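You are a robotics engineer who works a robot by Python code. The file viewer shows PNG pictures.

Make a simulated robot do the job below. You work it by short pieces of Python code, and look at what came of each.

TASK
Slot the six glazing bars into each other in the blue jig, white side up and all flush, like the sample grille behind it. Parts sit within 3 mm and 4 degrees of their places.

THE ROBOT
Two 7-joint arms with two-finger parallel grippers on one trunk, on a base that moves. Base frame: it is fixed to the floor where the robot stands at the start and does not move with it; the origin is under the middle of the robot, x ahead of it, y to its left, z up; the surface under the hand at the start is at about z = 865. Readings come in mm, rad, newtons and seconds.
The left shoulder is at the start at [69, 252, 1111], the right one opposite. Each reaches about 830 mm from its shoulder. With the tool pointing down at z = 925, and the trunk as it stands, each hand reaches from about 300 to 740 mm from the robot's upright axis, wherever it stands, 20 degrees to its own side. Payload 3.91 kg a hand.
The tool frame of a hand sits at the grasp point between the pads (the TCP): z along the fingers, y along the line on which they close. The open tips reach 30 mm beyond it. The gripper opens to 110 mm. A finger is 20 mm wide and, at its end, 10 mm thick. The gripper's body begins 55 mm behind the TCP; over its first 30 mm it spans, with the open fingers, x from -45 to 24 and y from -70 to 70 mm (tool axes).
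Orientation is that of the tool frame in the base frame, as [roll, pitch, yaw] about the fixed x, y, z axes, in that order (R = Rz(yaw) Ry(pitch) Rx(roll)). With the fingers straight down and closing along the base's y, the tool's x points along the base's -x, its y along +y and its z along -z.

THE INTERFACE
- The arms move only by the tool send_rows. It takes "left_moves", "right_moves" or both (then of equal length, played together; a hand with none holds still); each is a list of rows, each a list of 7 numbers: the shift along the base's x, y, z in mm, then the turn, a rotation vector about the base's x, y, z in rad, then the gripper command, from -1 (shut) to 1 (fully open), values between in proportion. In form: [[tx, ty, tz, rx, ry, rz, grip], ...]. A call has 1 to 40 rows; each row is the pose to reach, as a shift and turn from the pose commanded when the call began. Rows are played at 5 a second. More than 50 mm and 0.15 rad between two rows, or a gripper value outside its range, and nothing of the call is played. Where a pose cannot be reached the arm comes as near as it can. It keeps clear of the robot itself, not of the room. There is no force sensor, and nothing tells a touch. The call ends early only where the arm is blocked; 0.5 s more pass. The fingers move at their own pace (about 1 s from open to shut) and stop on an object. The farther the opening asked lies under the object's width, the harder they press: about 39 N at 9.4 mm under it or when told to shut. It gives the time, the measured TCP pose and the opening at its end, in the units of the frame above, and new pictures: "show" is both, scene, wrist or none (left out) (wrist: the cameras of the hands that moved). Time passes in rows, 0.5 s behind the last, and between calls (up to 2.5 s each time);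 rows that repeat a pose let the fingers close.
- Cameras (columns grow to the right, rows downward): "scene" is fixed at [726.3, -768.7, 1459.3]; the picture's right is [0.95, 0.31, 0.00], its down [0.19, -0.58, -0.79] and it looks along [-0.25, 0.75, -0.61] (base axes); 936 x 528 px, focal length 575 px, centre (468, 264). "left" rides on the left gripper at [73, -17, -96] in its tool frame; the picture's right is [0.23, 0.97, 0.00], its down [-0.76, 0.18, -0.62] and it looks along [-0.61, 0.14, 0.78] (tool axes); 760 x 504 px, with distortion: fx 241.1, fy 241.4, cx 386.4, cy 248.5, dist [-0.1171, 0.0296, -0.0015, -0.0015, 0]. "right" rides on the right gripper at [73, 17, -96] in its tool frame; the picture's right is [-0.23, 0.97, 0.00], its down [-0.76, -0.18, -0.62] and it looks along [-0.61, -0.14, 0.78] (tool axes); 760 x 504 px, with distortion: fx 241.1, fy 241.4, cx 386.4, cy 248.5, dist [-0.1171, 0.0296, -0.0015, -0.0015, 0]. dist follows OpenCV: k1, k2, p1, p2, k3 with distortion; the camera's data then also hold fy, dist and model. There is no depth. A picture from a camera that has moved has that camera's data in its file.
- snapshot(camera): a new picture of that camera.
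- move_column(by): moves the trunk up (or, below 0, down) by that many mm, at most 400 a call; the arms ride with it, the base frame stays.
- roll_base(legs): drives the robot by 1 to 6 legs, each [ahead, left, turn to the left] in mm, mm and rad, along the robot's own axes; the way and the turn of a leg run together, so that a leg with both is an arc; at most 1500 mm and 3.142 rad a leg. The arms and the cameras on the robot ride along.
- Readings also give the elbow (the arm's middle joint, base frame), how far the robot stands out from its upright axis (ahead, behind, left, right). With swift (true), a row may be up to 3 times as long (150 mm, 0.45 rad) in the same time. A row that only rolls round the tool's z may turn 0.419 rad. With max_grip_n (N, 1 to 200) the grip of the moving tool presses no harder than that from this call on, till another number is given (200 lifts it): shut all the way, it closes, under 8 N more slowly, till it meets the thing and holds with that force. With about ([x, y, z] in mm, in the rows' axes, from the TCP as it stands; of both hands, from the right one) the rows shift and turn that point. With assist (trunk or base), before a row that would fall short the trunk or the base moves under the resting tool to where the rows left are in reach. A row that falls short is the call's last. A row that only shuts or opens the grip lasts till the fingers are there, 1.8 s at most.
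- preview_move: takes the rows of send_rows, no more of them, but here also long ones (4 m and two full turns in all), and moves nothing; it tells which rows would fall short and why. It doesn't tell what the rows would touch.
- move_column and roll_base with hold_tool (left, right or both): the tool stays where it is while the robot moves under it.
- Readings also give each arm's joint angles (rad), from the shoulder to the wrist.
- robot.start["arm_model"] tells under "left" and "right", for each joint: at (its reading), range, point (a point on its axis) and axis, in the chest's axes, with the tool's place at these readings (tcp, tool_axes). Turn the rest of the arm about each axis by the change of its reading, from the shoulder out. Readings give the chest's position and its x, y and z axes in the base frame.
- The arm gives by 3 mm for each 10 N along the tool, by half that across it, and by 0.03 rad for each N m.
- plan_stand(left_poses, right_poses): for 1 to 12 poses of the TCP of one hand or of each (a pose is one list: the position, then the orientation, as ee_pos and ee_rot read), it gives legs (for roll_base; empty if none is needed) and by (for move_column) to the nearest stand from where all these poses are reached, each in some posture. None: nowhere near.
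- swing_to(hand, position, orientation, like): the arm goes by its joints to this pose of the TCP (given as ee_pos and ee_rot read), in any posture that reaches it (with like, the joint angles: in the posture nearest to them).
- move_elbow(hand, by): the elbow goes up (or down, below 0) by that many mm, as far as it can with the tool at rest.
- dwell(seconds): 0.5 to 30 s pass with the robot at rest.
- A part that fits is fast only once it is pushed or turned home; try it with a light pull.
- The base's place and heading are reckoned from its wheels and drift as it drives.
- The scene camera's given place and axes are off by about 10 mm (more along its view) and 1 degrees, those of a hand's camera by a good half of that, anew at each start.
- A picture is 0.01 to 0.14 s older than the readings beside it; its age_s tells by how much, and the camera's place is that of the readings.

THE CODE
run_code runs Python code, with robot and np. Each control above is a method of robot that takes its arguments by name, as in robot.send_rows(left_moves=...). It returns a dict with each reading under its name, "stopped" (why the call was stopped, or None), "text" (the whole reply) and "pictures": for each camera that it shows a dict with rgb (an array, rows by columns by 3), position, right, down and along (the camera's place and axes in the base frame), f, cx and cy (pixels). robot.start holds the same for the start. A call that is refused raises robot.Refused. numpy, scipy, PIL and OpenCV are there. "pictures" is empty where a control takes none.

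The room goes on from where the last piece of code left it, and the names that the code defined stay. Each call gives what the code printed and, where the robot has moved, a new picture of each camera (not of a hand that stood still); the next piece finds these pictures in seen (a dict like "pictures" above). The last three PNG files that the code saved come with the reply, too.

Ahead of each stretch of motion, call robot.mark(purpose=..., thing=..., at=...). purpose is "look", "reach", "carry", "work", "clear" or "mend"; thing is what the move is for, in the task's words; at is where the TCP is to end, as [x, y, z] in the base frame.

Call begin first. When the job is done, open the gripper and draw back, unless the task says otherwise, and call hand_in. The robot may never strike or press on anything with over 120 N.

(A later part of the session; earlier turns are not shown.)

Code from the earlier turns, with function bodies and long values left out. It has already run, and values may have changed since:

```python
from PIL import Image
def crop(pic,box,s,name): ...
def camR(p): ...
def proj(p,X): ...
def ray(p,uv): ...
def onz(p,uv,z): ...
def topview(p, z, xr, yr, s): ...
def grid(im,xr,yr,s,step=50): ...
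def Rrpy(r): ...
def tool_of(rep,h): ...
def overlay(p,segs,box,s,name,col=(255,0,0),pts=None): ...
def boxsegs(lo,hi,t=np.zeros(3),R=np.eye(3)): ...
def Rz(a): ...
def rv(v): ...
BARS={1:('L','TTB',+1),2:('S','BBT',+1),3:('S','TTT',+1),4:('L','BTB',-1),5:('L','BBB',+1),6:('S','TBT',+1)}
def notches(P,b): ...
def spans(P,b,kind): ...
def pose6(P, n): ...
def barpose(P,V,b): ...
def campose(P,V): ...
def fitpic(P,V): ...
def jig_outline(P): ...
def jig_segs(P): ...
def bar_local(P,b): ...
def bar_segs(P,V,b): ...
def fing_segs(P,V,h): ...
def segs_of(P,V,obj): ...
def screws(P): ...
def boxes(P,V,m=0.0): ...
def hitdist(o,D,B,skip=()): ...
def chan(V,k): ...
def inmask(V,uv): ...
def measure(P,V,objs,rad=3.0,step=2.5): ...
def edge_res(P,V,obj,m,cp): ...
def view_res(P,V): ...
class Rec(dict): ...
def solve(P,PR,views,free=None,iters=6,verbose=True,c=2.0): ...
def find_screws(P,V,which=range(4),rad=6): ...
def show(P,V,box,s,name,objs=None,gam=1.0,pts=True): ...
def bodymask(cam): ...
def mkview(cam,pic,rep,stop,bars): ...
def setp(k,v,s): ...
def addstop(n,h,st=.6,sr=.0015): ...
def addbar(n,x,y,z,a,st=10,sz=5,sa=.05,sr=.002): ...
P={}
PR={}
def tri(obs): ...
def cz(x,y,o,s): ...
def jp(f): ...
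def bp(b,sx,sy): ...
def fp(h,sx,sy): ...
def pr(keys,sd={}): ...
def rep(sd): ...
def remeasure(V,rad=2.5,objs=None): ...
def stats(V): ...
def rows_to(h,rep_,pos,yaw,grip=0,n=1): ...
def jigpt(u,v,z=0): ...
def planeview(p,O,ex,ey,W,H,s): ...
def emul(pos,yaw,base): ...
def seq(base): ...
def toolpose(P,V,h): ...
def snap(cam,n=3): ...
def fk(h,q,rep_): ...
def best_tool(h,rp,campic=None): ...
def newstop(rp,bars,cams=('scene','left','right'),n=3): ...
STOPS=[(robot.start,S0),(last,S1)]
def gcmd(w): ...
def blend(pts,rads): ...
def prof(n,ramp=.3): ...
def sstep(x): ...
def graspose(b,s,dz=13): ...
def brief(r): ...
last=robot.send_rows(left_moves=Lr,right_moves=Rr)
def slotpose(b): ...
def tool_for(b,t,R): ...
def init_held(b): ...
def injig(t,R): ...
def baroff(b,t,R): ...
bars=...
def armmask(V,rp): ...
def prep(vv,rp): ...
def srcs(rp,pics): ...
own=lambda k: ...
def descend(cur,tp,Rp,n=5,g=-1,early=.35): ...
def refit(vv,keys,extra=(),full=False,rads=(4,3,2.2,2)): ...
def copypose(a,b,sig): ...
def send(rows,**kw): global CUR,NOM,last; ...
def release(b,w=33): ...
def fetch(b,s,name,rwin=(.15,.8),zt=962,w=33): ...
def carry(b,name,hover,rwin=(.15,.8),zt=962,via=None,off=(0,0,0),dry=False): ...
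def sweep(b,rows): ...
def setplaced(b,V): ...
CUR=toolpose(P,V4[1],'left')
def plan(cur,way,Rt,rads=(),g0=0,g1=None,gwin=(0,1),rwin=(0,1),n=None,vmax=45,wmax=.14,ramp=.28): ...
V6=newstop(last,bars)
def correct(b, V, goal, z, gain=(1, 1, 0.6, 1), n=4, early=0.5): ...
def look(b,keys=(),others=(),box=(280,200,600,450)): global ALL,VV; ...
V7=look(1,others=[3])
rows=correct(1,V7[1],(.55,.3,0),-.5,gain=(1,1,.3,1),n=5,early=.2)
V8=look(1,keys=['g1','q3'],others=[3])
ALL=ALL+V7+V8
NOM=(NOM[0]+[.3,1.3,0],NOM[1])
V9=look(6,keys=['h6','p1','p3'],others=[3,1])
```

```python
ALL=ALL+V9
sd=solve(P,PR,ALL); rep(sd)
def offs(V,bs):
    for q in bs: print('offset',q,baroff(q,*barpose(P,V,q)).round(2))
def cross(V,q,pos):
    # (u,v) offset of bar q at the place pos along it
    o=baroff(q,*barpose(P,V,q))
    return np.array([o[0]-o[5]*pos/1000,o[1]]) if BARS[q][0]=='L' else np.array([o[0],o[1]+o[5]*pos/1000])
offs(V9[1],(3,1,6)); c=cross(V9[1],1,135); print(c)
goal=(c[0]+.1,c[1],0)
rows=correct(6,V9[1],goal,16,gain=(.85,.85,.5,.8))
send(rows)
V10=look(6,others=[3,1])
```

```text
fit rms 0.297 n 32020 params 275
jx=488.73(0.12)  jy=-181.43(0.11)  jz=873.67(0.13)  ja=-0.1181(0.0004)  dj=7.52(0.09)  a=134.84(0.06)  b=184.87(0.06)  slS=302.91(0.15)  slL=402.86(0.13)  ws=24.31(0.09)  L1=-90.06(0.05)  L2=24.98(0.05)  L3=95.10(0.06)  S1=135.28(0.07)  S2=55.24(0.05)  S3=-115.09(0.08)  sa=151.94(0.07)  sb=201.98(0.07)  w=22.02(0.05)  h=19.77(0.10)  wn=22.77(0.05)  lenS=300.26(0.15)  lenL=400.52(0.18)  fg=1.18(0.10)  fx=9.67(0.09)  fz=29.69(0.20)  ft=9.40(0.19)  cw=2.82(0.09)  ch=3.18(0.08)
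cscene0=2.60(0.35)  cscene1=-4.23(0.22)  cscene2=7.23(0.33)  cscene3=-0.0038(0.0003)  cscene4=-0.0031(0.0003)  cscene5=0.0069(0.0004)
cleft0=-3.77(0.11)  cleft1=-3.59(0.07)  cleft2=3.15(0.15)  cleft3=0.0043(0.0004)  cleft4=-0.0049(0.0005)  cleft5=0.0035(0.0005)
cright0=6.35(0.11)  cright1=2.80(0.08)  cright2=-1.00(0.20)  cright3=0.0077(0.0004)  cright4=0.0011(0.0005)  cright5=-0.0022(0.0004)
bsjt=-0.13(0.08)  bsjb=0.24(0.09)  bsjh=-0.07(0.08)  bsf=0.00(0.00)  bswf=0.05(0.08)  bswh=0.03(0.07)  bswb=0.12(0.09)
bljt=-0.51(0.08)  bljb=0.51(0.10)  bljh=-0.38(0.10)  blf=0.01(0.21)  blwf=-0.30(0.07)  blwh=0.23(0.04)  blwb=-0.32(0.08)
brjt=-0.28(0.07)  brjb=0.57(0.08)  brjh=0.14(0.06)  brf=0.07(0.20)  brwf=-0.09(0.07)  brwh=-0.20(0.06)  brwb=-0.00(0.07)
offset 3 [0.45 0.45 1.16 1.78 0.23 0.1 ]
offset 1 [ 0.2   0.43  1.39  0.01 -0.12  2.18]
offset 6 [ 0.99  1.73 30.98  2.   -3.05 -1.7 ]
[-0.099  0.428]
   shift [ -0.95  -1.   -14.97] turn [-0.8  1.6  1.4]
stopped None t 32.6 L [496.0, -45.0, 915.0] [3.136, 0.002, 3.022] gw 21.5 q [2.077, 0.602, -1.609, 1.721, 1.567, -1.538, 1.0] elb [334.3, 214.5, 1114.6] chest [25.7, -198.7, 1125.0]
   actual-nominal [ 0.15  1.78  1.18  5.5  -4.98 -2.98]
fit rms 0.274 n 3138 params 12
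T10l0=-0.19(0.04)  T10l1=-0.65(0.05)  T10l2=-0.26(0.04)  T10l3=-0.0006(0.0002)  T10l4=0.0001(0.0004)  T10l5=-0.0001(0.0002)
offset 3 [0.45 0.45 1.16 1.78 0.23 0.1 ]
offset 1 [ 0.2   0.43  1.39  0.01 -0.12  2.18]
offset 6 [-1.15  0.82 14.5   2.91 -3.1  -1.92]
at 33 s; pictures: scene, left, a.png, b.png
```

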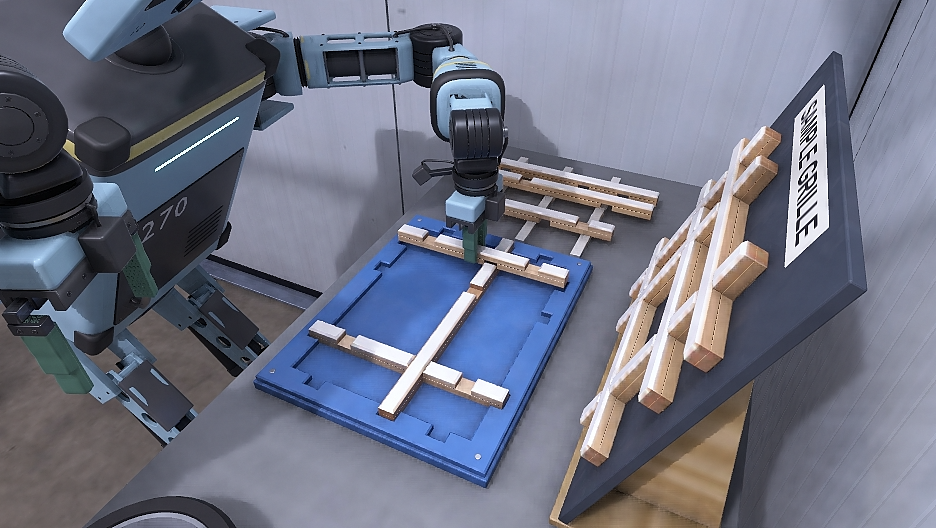

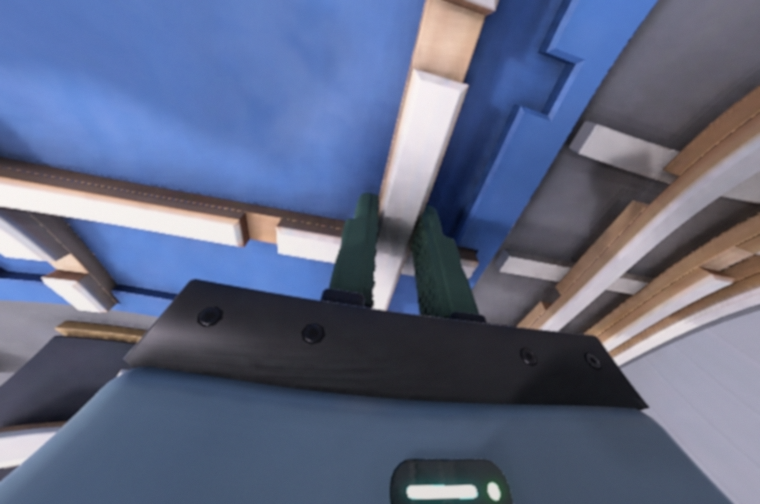

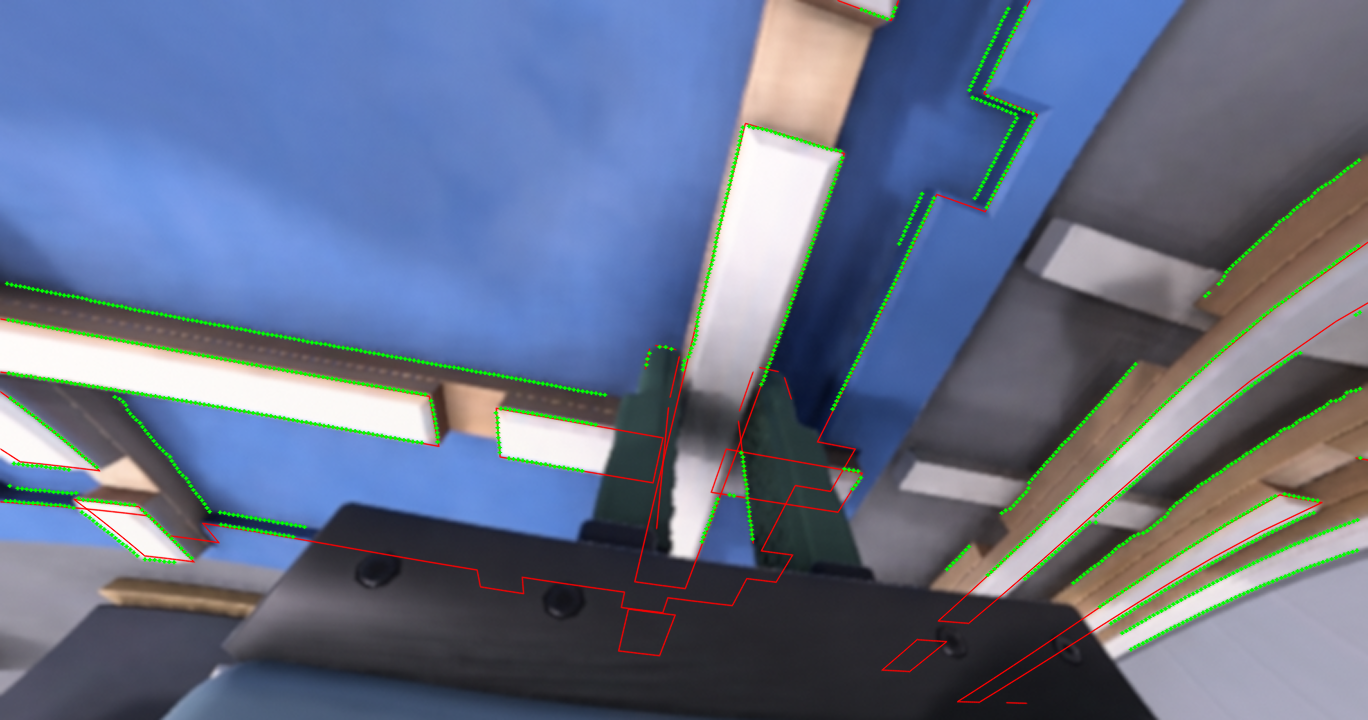

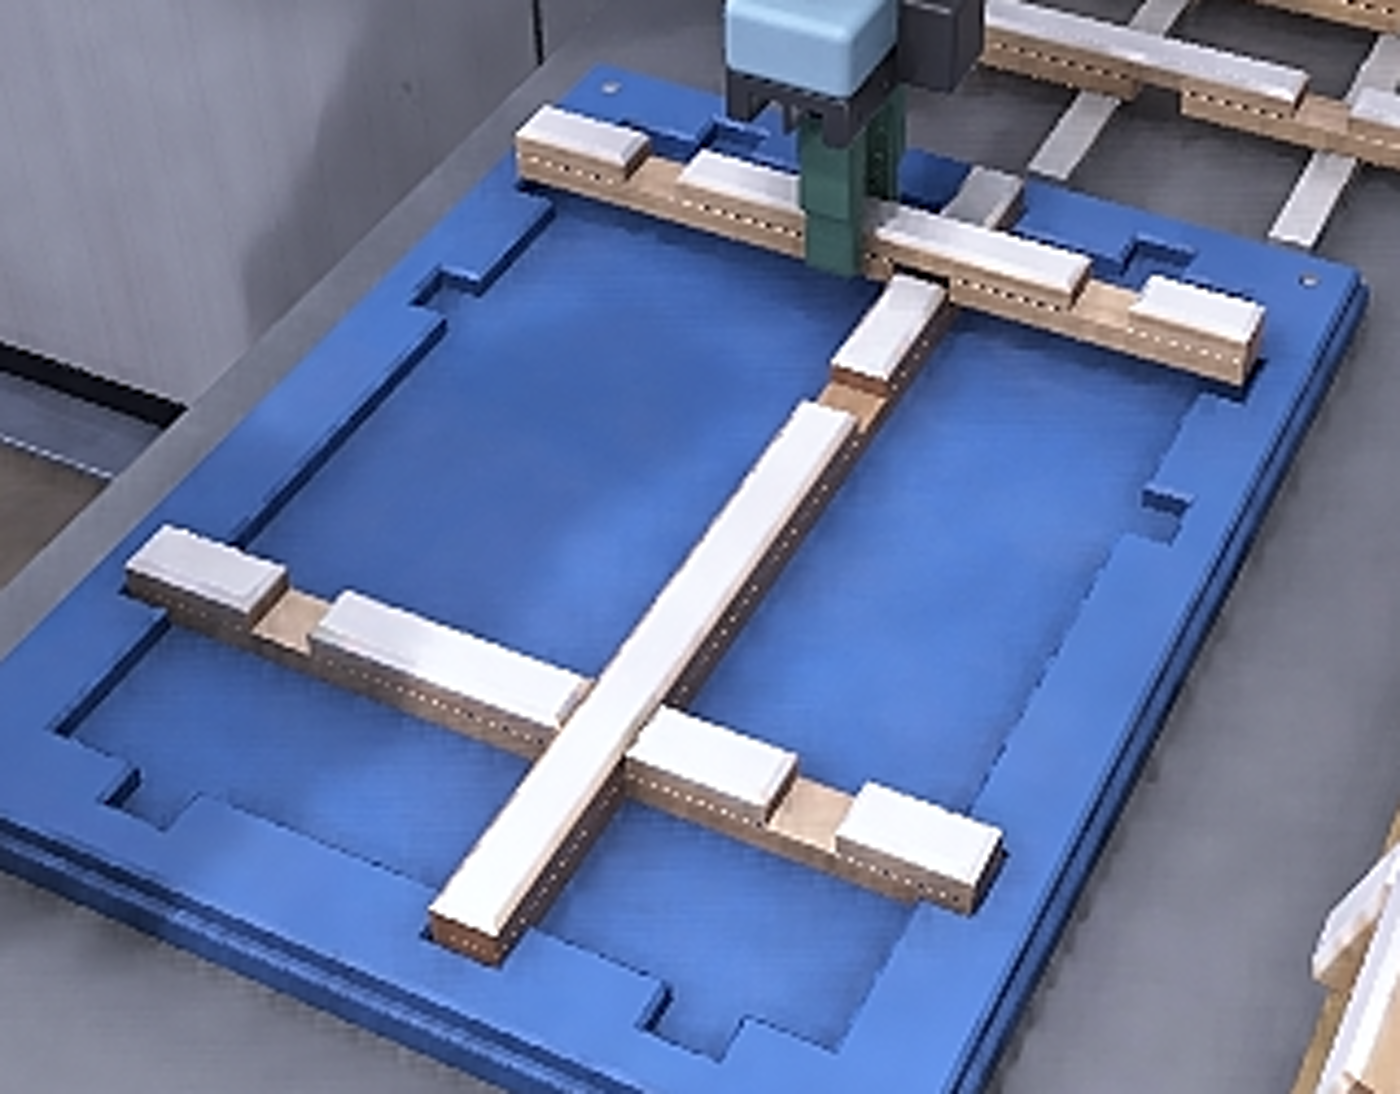

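```python
rows=correct(6,V10[1],(0.05,.45,0),-.5,gain=(1,1,.3,1),n=6,early=.15)
print(np.array(rows)[:,:3])
robot.mark(purpose='work',thing='short glazing bar, pressed home in its notch',at=(CUR[0]-[0,0,13]).round(1).tolist())
send(rows)
def loosen(b,others,V):
    n=bars[b][0]; m='g%d_%d'%(b,len(STOPS)); copypose(n,m,(.25,.15,.4,.002,.003,.004)); bars[b]=(m,'left'); keys=[m]
    for q in others:
        m='q%d_%d'%(q,len(STOPS)); copypose(bars[q][0],m,(.6,.6,.12,.004,.001,.001)); bars[q]=(m,); keys.append(m)
    return keys
V11=look(6,keys=loosen(6,[3,1],V10[1]),others=[3,1])
```

```text
shift [  1.16  -0.52 -14.99] turn [-0.8  1.   1.9]
[[  1.161  -0.516  -0.717]
 [  1.161  -0.516  -3.482]
 [  1.161  -0.516  -7.526]
 [  1.161  -0.516 -11.563]
 [  1.161  -0.516 -14.299]
 [  1.161  -0.516 -14.99 ]]
stopped None t 33.9 L [496.1, -45.5, 904.2] [-3.139, 0.004, 3.024] gw 21.5 q [2.054, 0.6, -1.614, 1.712, 1.546, -1.52, 0.995] elb [332.7, 215.3, 1112.5] chest [25.1, -199.0, 1125.0]
   actual-nominal [-0.24  1.96  5.   -0.12 -7.44 -3.22]
fit rms 0.281 n 3108 params 30
g6_11x=7.82(0.04)  g6_11y=0.48(0.09)  g6_11z=-13.97(0.14)  g6_11a=0.0020(0.0011)  g6_11r=-0.0010(0.0030)  g6_11p=-0.0144(0.0015)
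q3_11x=475.71(0.13)  q3_11y=-295.30(0.11)  q3_11z=887.09(0.08)  q3_11a=-0.1184(0.0010)  q3_11r=0.0020(0.0010)  q3_11p=-0.0002(0.0007)
q1_11x=514.04(0.08)  q1_11y=-184.08(0.11)  q1_11z=887.23(0.08)  q1_11a=1.4539(0.0007)  q1_11r=-0.0001(0.0010)  q1_11p=-0.0000(0.0006)
T11l0=0.59(0.05)  T11l1=-0.13(0.07)  T11l2=0.05(0.06)  T11l3=0.0008(0.0002)  T11l4=-0.0017(0.0006)  T11l5=-0.0003(0.0004)
offset 3 [ 0.49  0.48  1.18  1.95 -0.19 -0.26]
offset 1 [ 0.47  0.36  1.32  0.04 -0.09  1.23]
offset 6 [  0.08   0.82   4.    -1.29 -20.83   1.46]
at 34 s; pictures: scene, left, a.png, b.png
```

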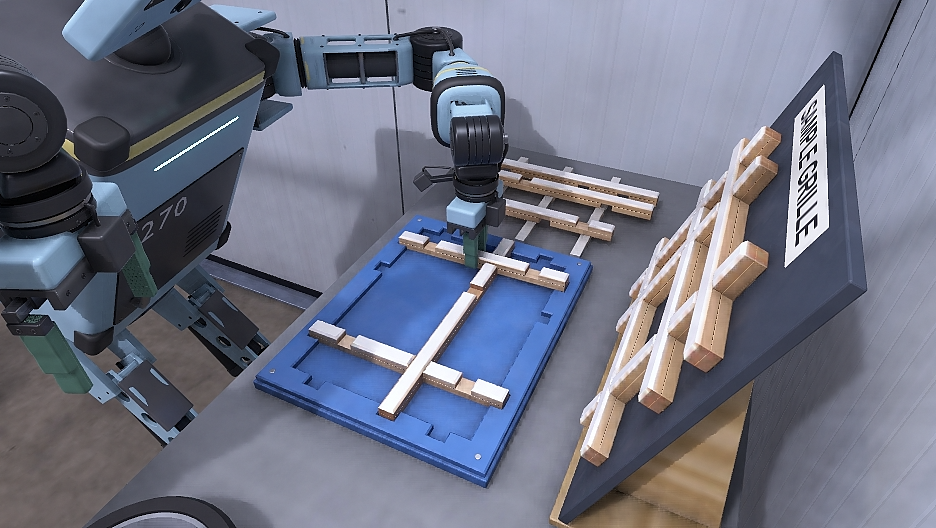

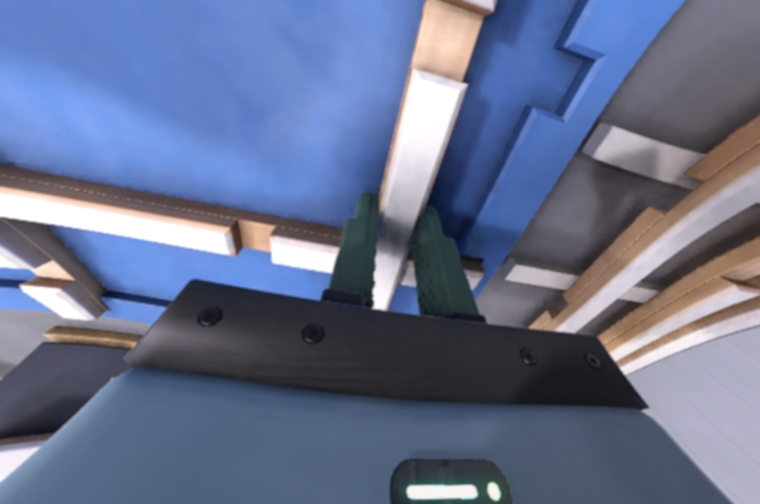

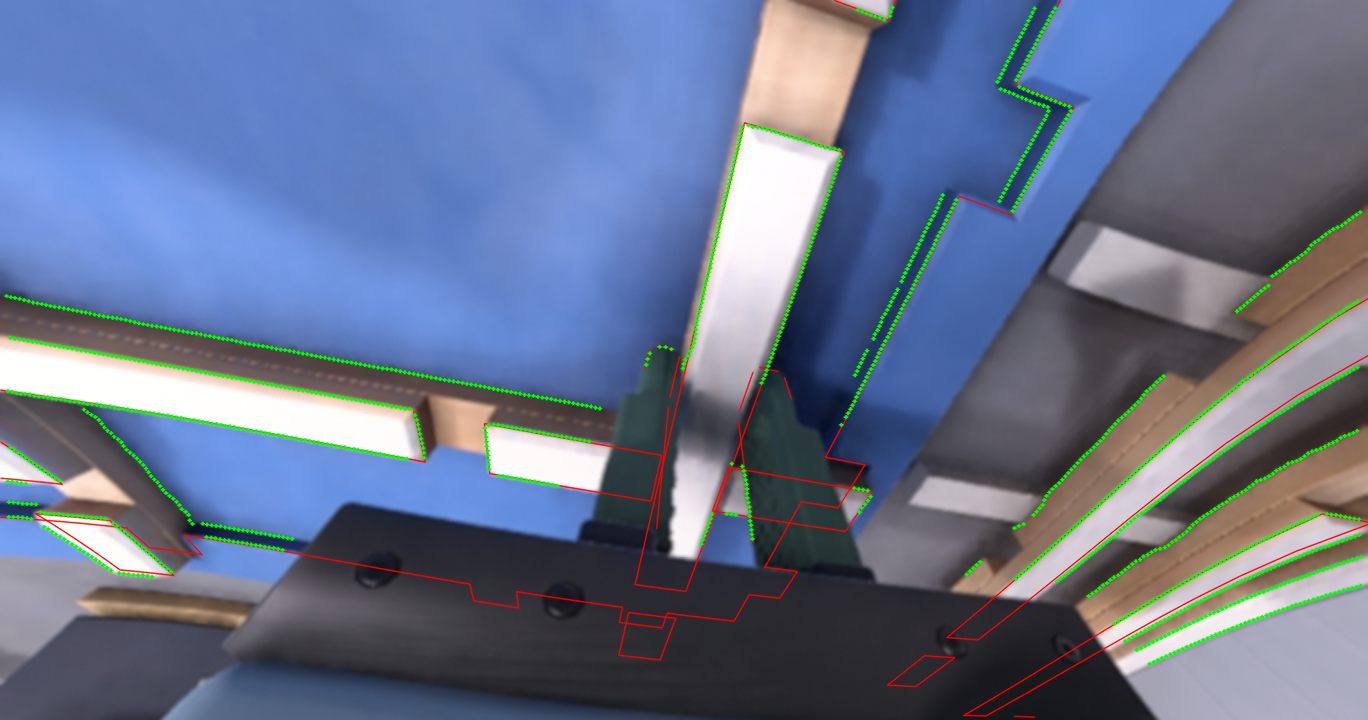

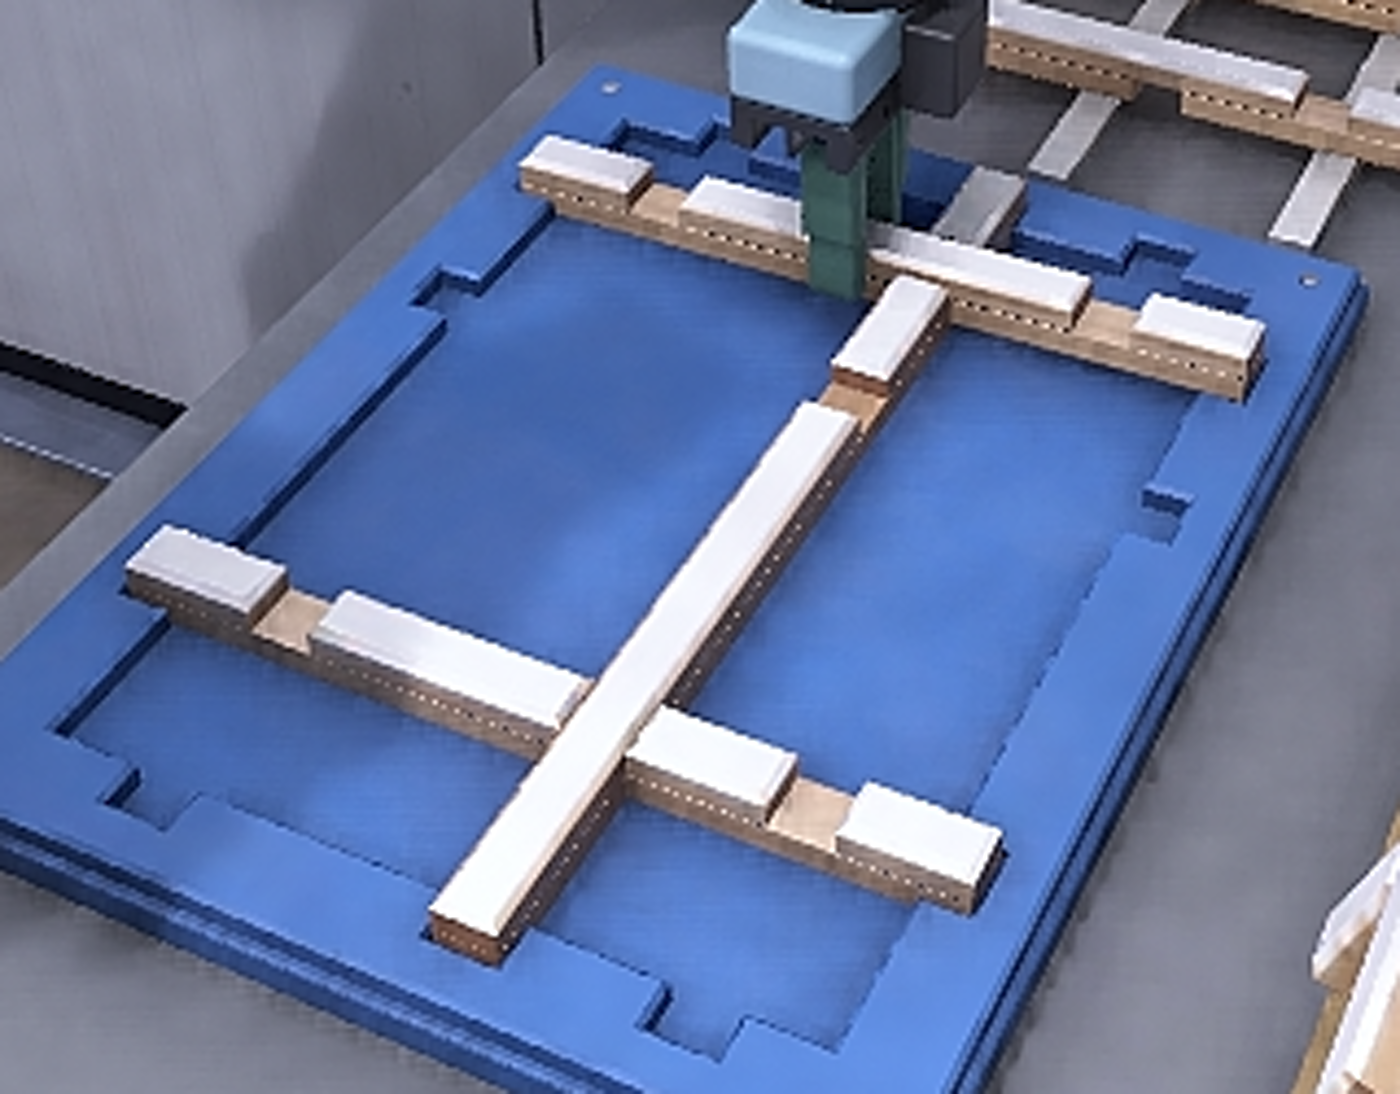

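```python
a=show(P,V11[0],(530,255,590,305),12,None,objs=['jig',6],pts=False); b=show(P,V11[0],(530,255,590,305),12,None,objs=[],pts=False)
Image.fromarray(np.hstack([a,b])).save('a.png')
a=show(P,V11[0],(385,215,445,265),12,None,objs=['jig',6],pts=False); b=show(P,V11[0],(460,235,520,285),12,None,objs=[],pts=False)
Image.fromarray(np.hstack([a,b])).save('b.png')
for V in V11: stats(V)
```

```text
scene jig:jb n72 0.02±0.42,jh n123 0.13±0.30,jt n83 -0.04±0.16 | 1:wb n55 0.18±0.33,wf n75 0.05±0.12,wh n69 0.16±0.15 | 2:wb n31 -0.08±0.59,wf n31 0.00±0.07,wh n28 0.04±0.10 | 3:wb n62 -0.03±0.22,wf n69 -0.17±0.11,wh n68 -0.01±0.17 | 4:wb n44 -0.05±0.35,wf n50 0.03±0.11,wh n48 -0.05±0.09 | 5:wf n54 -0.10±0.12,wh n53 -0.03±0.12 | 6:wb n49 -0.10±0.10,wf n47 0.05±0.11,wh n30 -0.05±0.16
left jig:jb n124 0.17±0.22,jt n137 -0.02±0.14 | 1:wb n135 0.37±0.13,wf n128 0.17±0.21,wh n123 0.11±0.23 | 2:wb n86 0.03±0.85,wf n99 0.14±0.24,wh n83 -0.11±0.13 | 3:wb n36 -0.38±0.49,wf n46 0.07±0.27,wh n31 -0.05±0.13 | 4:wb n71 -0.24±0.78,wf n60 0.07±0.19,wh n58 -0.15±0.09 | 5:wf n55 -0.13±0.13,wh n51 0.25±0.07 | 6:wf n63 0.05±0.48,wh n87 -0.08±0.34 | left:f n23 -0.09±0.30
right jig:jb n20 -0.10±0.30,jh n75 0.04±0.42,jt n39 0.02±0.28 | 1:wb n11 0.39±0.59,wf n16 0.34±0.19,wh n14 0.13±0.20 | 2:wb n12 0.01±0.63,wf n19 -0.40±0.13,wh n14 -0.02±0.39 | 3:wb n23 0.16±0.39,wf n25 -0.27±0.16,wh n22 -0.03±0.16 | 4:wb n8 0.79±0.83,wf n4 0.50±0.45 | 6:wb n26 -0.25±0.10,wf n29 -0.06±0.17,wh n25 -0.04±0.11 | right:f n79 0.04±0.29
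at 34 s; pictures: a.png, b.png
```

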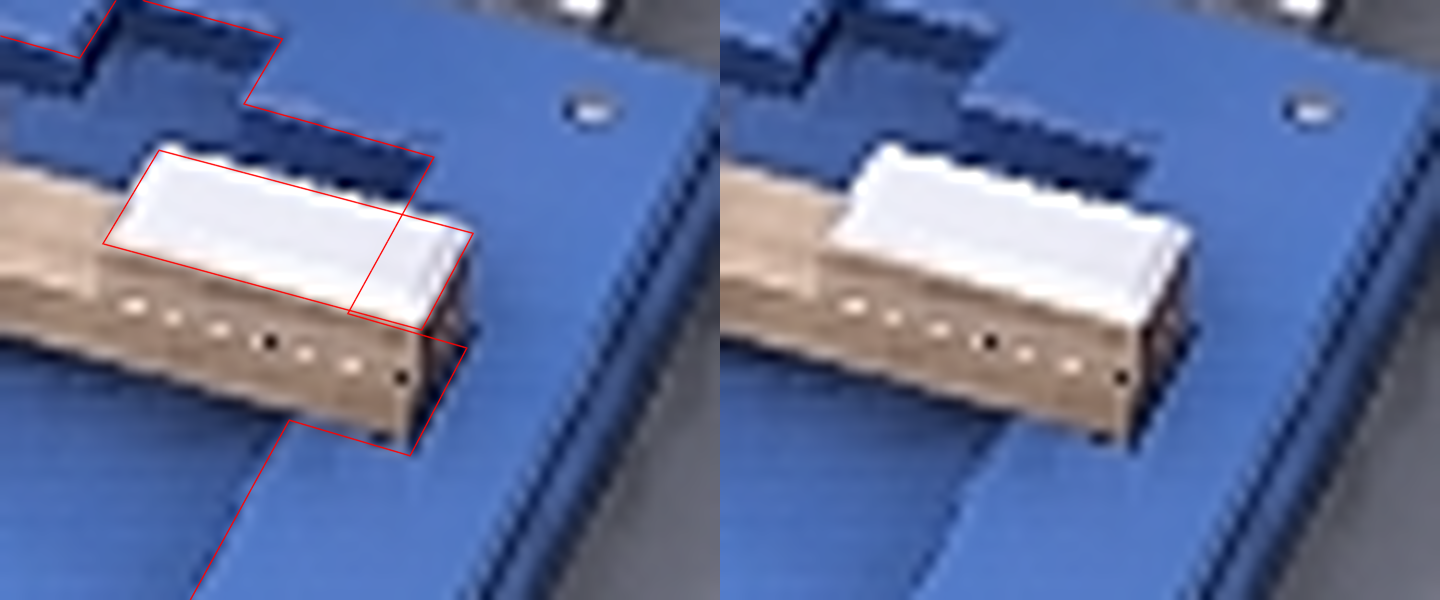

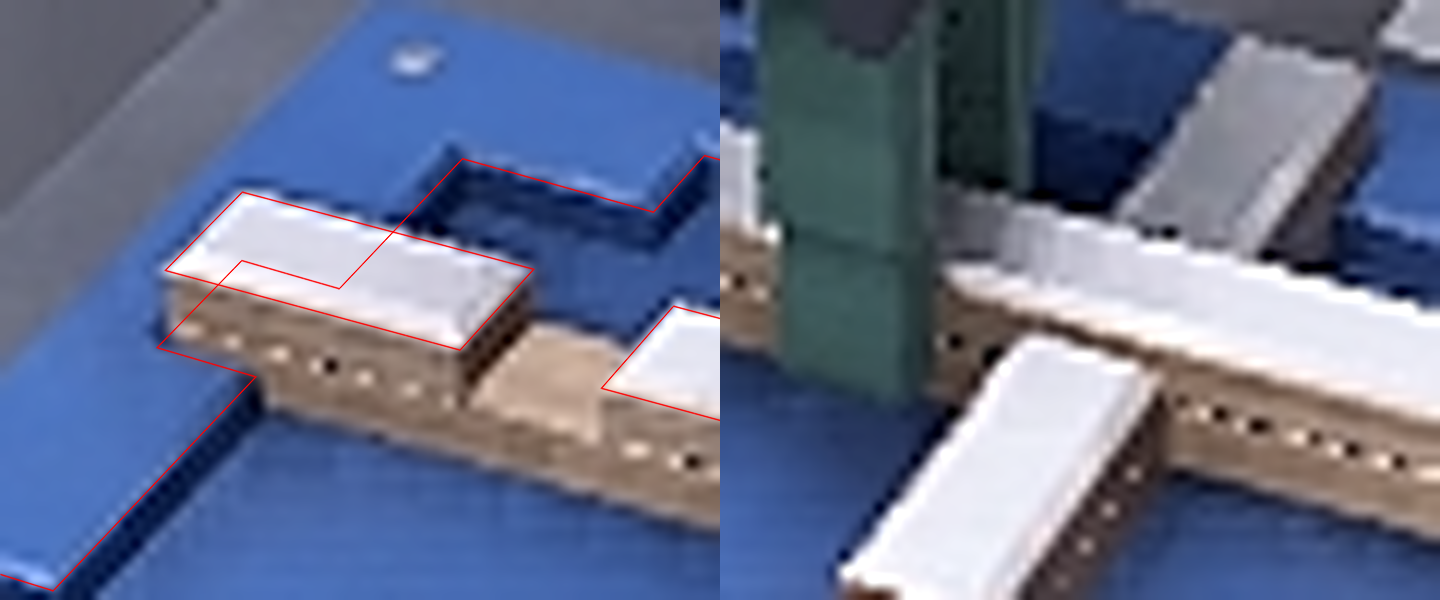

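```python
Rj=pose6(P,'j')[1]
def jrows(lst,g=-1): return [np.r_[Rj@np.array(r[:3],float),Rj@np.array(r[3:6],float)/1000,g].round(5).tolist() for r in lst]
rows=jrows([(0,-.2,2.5,0,0,-1),(-.1,-.7,3,0,3,-2.5),(-.1,-.7,2.5,0,7,-2.5),(0,-.7,1,0,11,-2.5),(.1,-.7,-.6,0,13,-2.5)])
robot.mark(purpose='work',thing='short glazing bar, pressed home in its notch',at=(CUR[0]-[0,0,2.6]).round(1).tolist())
send(rows)
keys=loosen(6,[3,1],V11[1]); PR[keys[0]+'p']=(P[keys[0]+'p'],.012)
V12=look(6,keys=keys,others=[3,1])
```

```text
stopped None t 35.0 L [496.3, -46.0, 904.1] [3.139, -0.008, 3.026] gw 21.5 q [2.054, 0.593, -1.613, 1.702, 1.555, -1.529, 0.991] elb [335.7, 214.0, 1110.5] chest [25.1, -198.8, 1124.9]
   actual-nominal [-0.24  2.06  5.6   3.8  -9.04  0.38]
fit rms 0.281 n 3117 params 30
g6_12x=7.70(0.04)  g6_12y=0.51(0.09)  g6_12z=-13.78(0.14)  g6_12a=0.0014(0.0012)  g6_12r=-0.0008(0.0030)  g6_12p=-0.0275(0.0016)
q3_12x=475.65(0.13)  q3_12y=-295.34(0.11)  q3_12z=887.08(0.08)  q3_12a=-0.1190(0.0010)  q3_12r=0.0021(0.0010)  q3_12p=-0.0005(0.0007)
q1_12x=514.01(0.08)  q1_12y=-184.50(0.11)  q1_12z=887.21(0.08)  q1_12a=1.4538(0.0006)  q1_12r=-0.0001(0.0010)  q1_12p=-0.0000(0.0006)
T12l0=0.11(0.05)  T12l1=0.03(0.07)  T12l2=0.13(0.06)  T12l3=-0.0009(0.0002)  T12l4=-0.0012(0.0006)  T12l5=0.0003(0.0004)
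offset 3 [ 0.43  0.43  1.16  2.08 -0.5  -0.87]
offset 1 [ 0.48 -0.07  1.3   0.03 -0.05  1.17]
offset 6 [  0.05   0.35   4.04   1.05 -21.75   3.58]
at 35 s; pictures: scene, a.png, b.png
```

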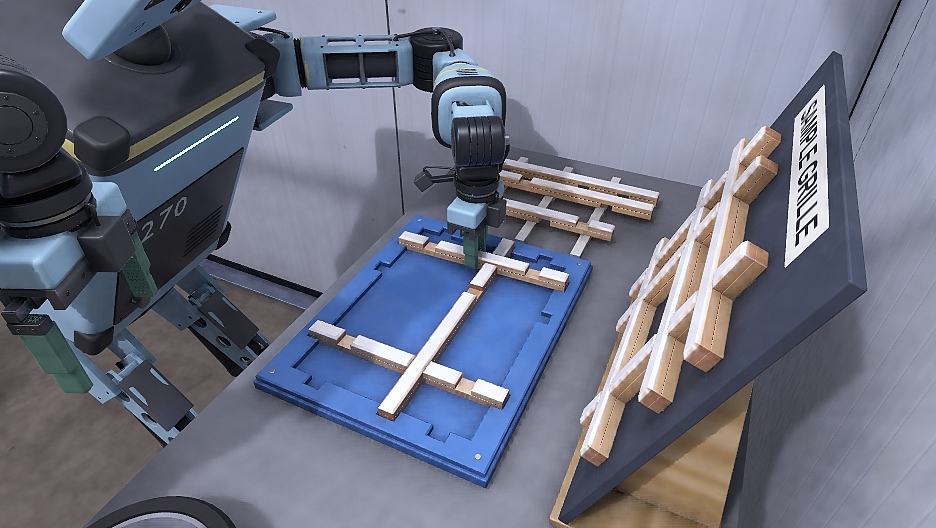

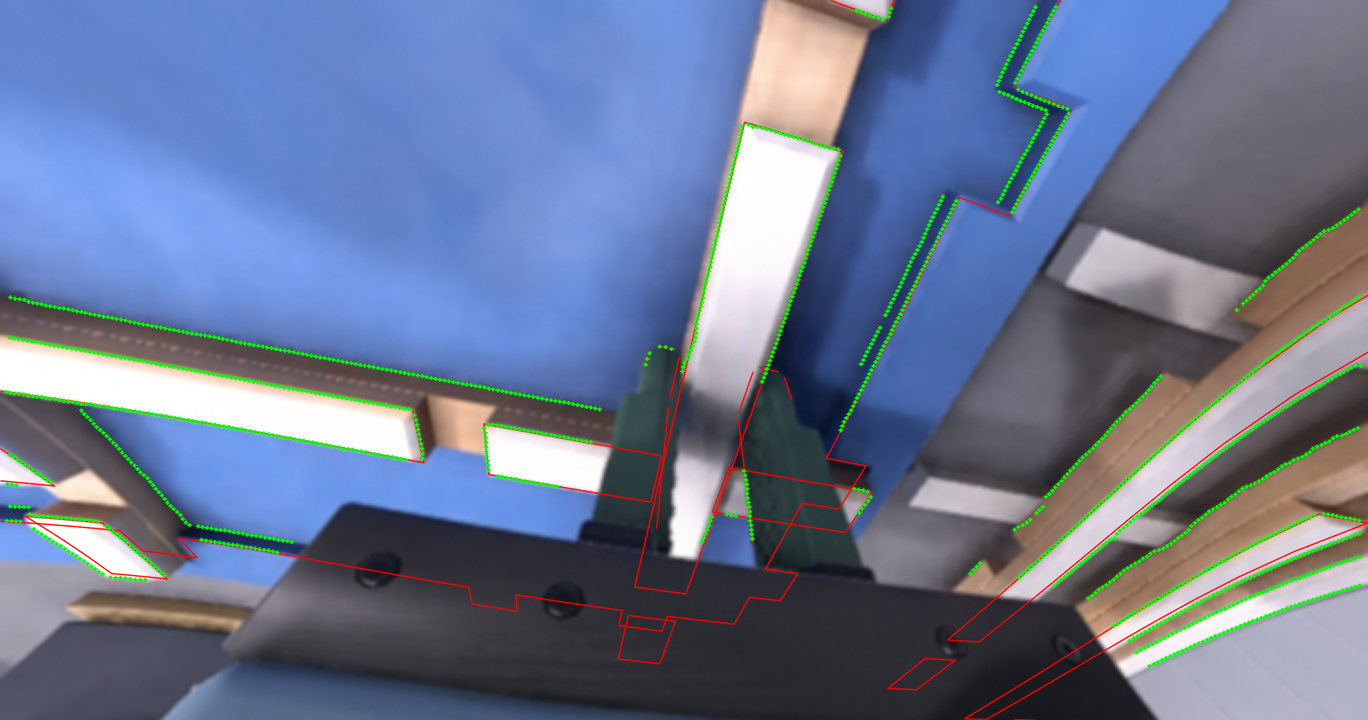

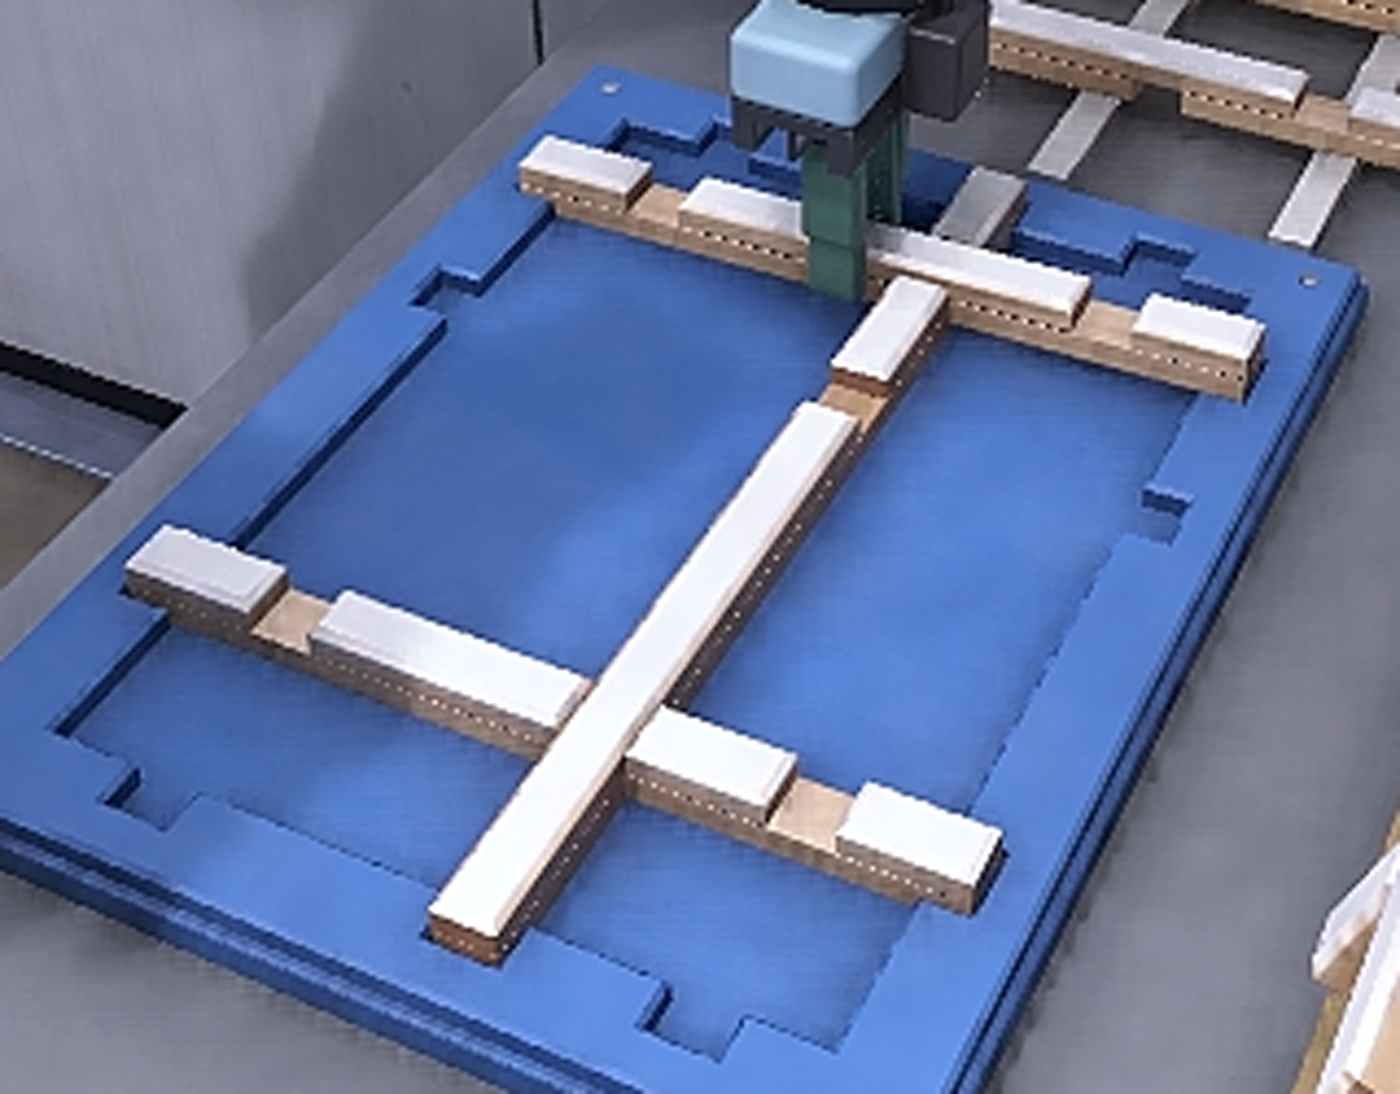

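```python
rows=jrows([(0,0,4,0,0,0),(.2,0,8.5,0,7,-1),(.45,0,10.5,0,14,-1.8),(.55,0,11,0,17,-1.8)])
robot.mark(purpose='mend',thing='short glazing bar whose far end rests on the lip of its slot',at=(CUR[0]+[0,0,6]).round(1).tolist())
send(rows)
keys=loosen(6,[3,1],V12[1]); PR[keys[0]+'p']=(P[keys[0]+'p'],.012)
V13=look(6,keys=keys,others=[3,1])
```

```text
stopped None t 36.1 L [497.3, -46.6, 910.1] [-3.137, -0.035, 3.023] gw 21.5 q [2.058, 0.586, -1.6, 1.677, 1.588, -1.552, 0.97] elb [332.5, 212.4, 1110.4] chest [25.4, -199.4, 1124.2]
   actual-nominal [ 0.15  1.47  0.22 -2.48  2.11 -0.39]
fit rms 0.269 n 3127 params 30
g6_13x=7.68(0.04)  g6_13y=0.48(0.09)  g6_13z=-13.77(0.14)  g6_13a=0.0006(0.0011)  g6_13r=-0.0005(0.0030)  g6_13p=-0.0296(0.0015)
q3_13x=475.67(0.12)  q3_13y=-296.01(0.11)  q3_13z=887.07(0.08)  q3_13a=-0.1209(0.0010)  q3_13r=0.0022(0.0010)  q3_13p=-0.0004(0.0007)
q1_13x=513.98(0.08)  q1_13y=-185.13(0.11)  q1_13z=887.26(0.08)  q1_13a=1.4537(0.0006)  q1_13r=-0.0001(0.0010)  q1_13p=-0.0003(0.0006)
T13l0=0.27(0.06)  T13l1=0.28(0.07)  T13l2=0.13(0.06)  T13l3=-0.0019(0.0002)  T13l4=-0.0008(0.0006)  T13l5=-0.0005(0.0004)
offset 3 [ 0.54 -0.23  1.16  2.24 -0.42 -2.79]
offset 1 [ 0.53 -0.7   1.34  0.33 -0.07  1.06]
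offset 6 [ 0.57 -0.17  9.34 -7.3   4.52 -0.65]
at 36 s; pictures: scene, left, a.png, b.png
```

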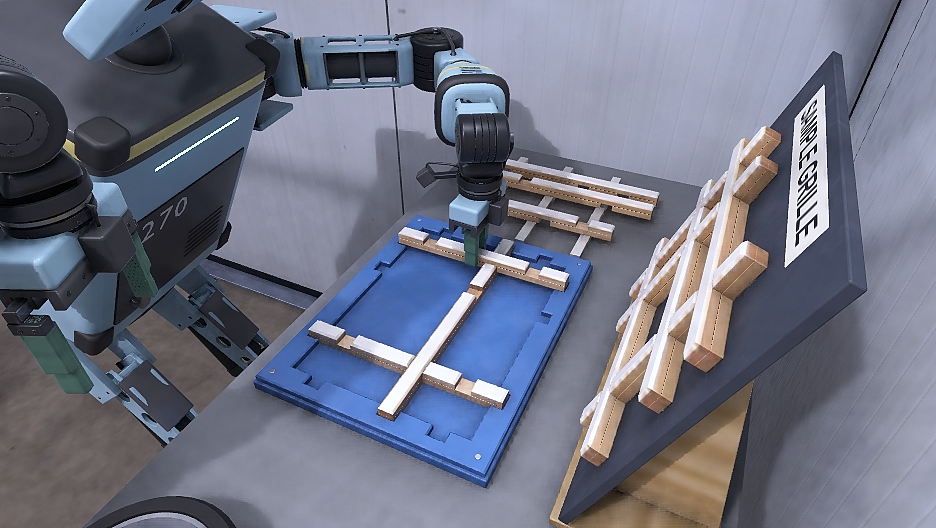

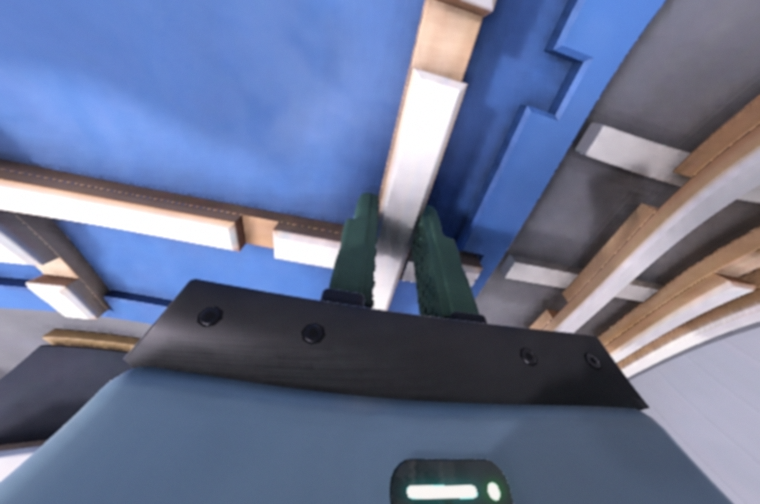

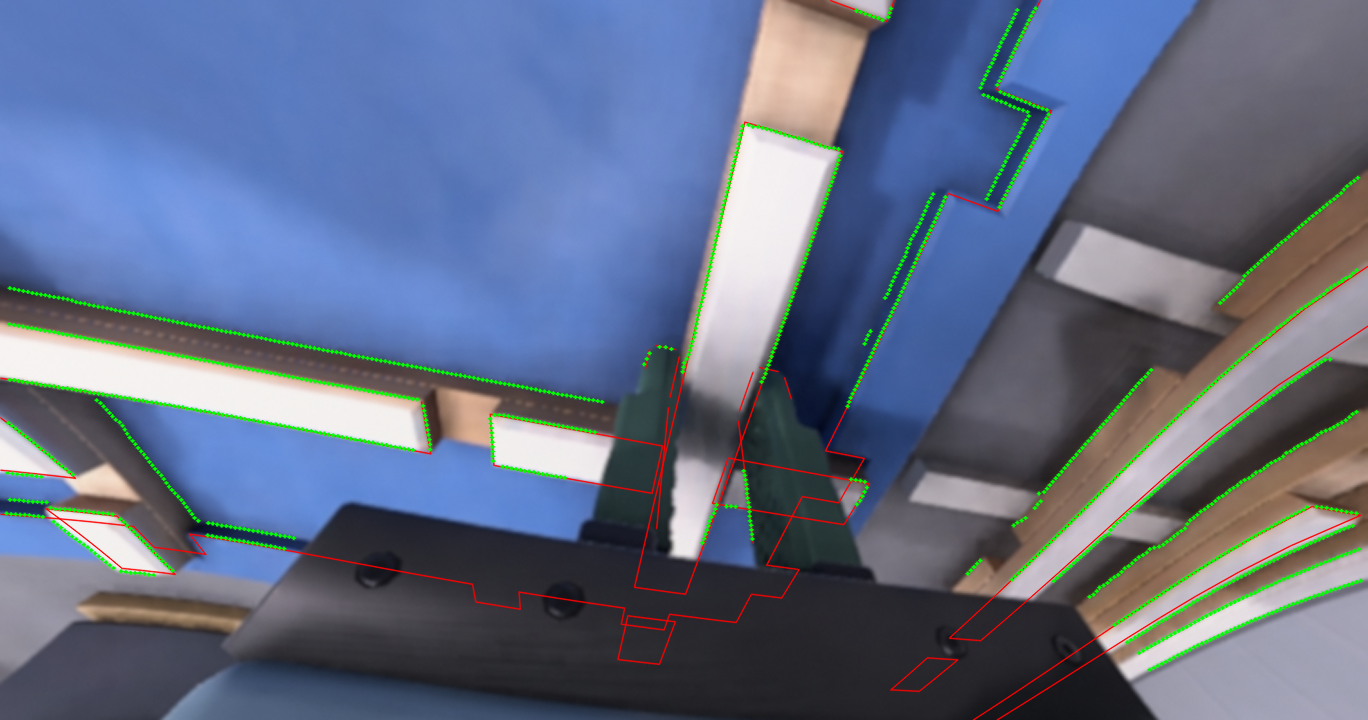

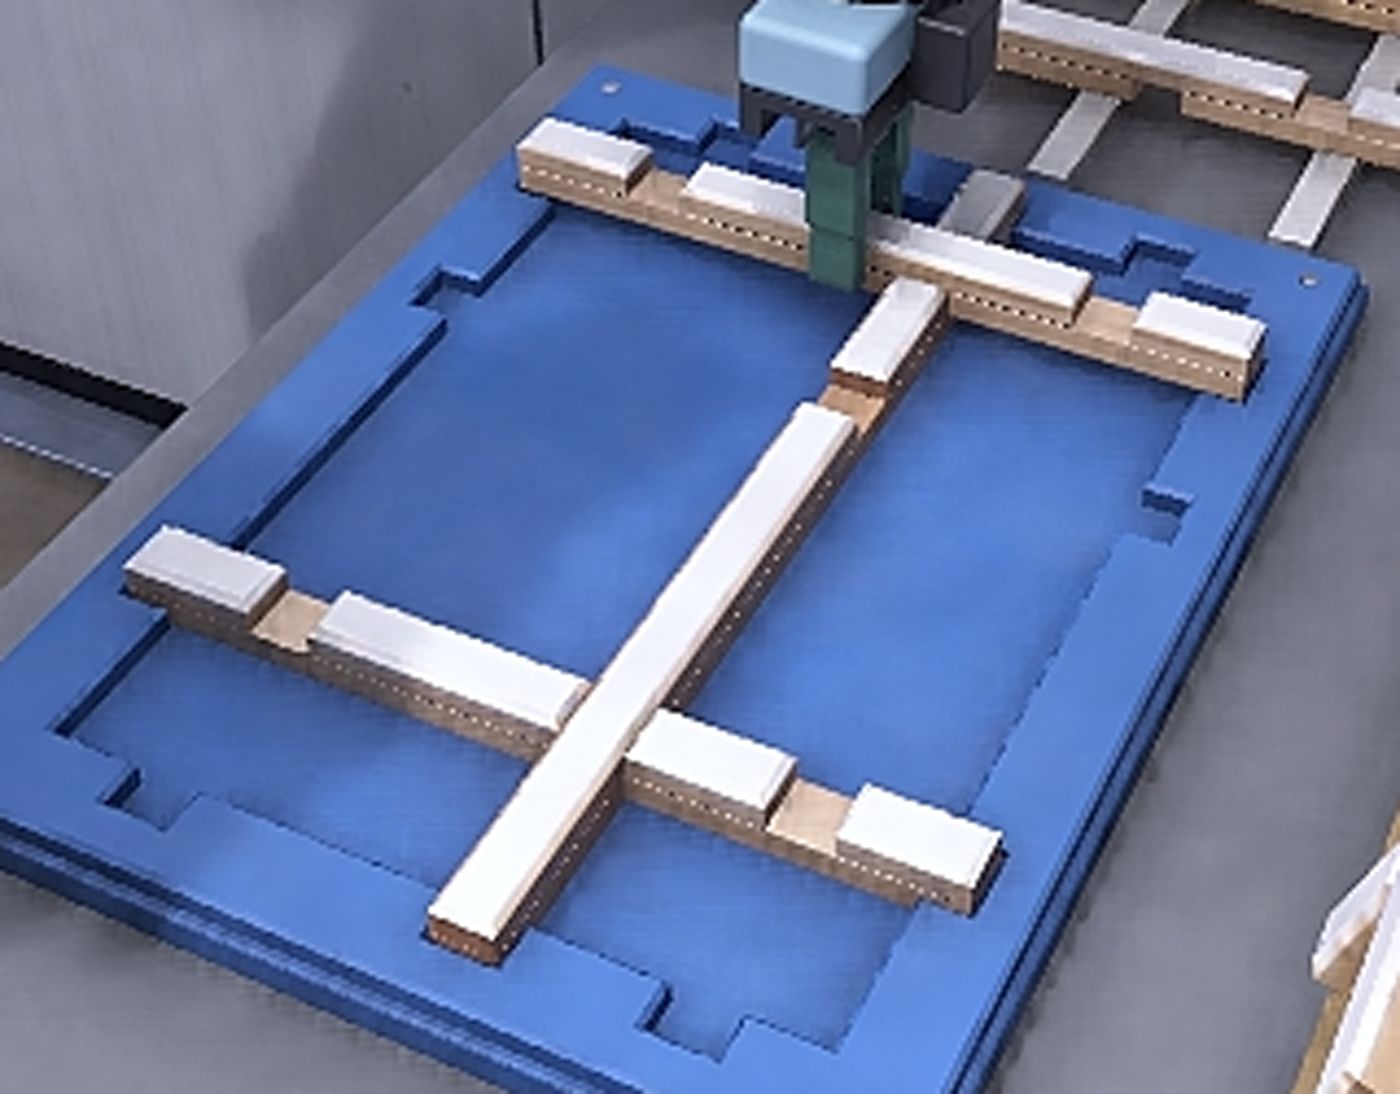

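```python
rows=jrows([(0,-.1,-1,0,0,.5),(-.1,-.2,-3.5,-1,1,1),(-.1,-.25,-6.5,-1,2,1),(-.1,-.25,-9.5,-1,2,1),(-.1,-.25,-11,-1,2,1)])
robot.mark(purpose='work',thing='short glazing bar, pressed home in its notch',at=(CUR[0]-[0,0,8]).round(1).tolist())
send(rows)
keys=loosen(6,[3,1],V13[1]); PR[keys[0]+'p']=(P[keys[0]+'p'],.012)
V14=look(6,keys=keys,others=[3,1])
```

```text
stopped None t 37.3 L [498.0, -46.9, 904.2] [-3.139, -0.026, 3.026] gw 21.5 q [2.056, 0.588, -1.623, 1.682, 1.578, -1.525, 0.976] elb [336.3, 214.0, 1112.0] chest [23.5, -200.0, 1126.4]
   actual-nominal [ 0.02  1.43  5.67 -1.11 -9.23  1.61]
fit rms 0.274 n 3111 params 30
g6_14x=7.52(0.04)  g6_14y=0.46(0.09)  g6_14z=-13.52(0.14)  g6_14a=0.0012(0.0012)  g6_14r=-0.0003(0.0030)  g6_14p=-0.0459(0.0015)
q3_14x=475.67(0.13)  q3_14y=-296.01(0.11)  q3_14z=887.05(0.09)  q3_14a=-0.1209(0.0010)  q3_14r=0.0024(0.0010)  q3_14p=-0.0002(0.0007)
q1_14x=513.90(0.08)  q1_14y=-185.19(0.11)  q1_14z=887.29(0.08)  q1_14a=1.4547(0.0007)  q1_14r=-0.0000(0.0010)  q1_14p=-0.0006(0.0006)
T14l0=-0.09(0.05)  T14l1=0.38(0.07)  T14l2=0.14(0.06)  T14l3=-0.0007(0.0002)  T14l4=-0.0009(0.0006)  T14l5=-0.0017(0.0004)
offset 3 [ 0.53 -0.23  1.14  2.43 -0.23 -2.77]
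offset 1 [ 0.46 -0.77  1.37  0.62 -0.01  2.04]
offset 6 [  0.11   0.05   4.12  -4.18 -22.1    1.21]
at 37 s; pictures: scene, left, a.png, b.png
```

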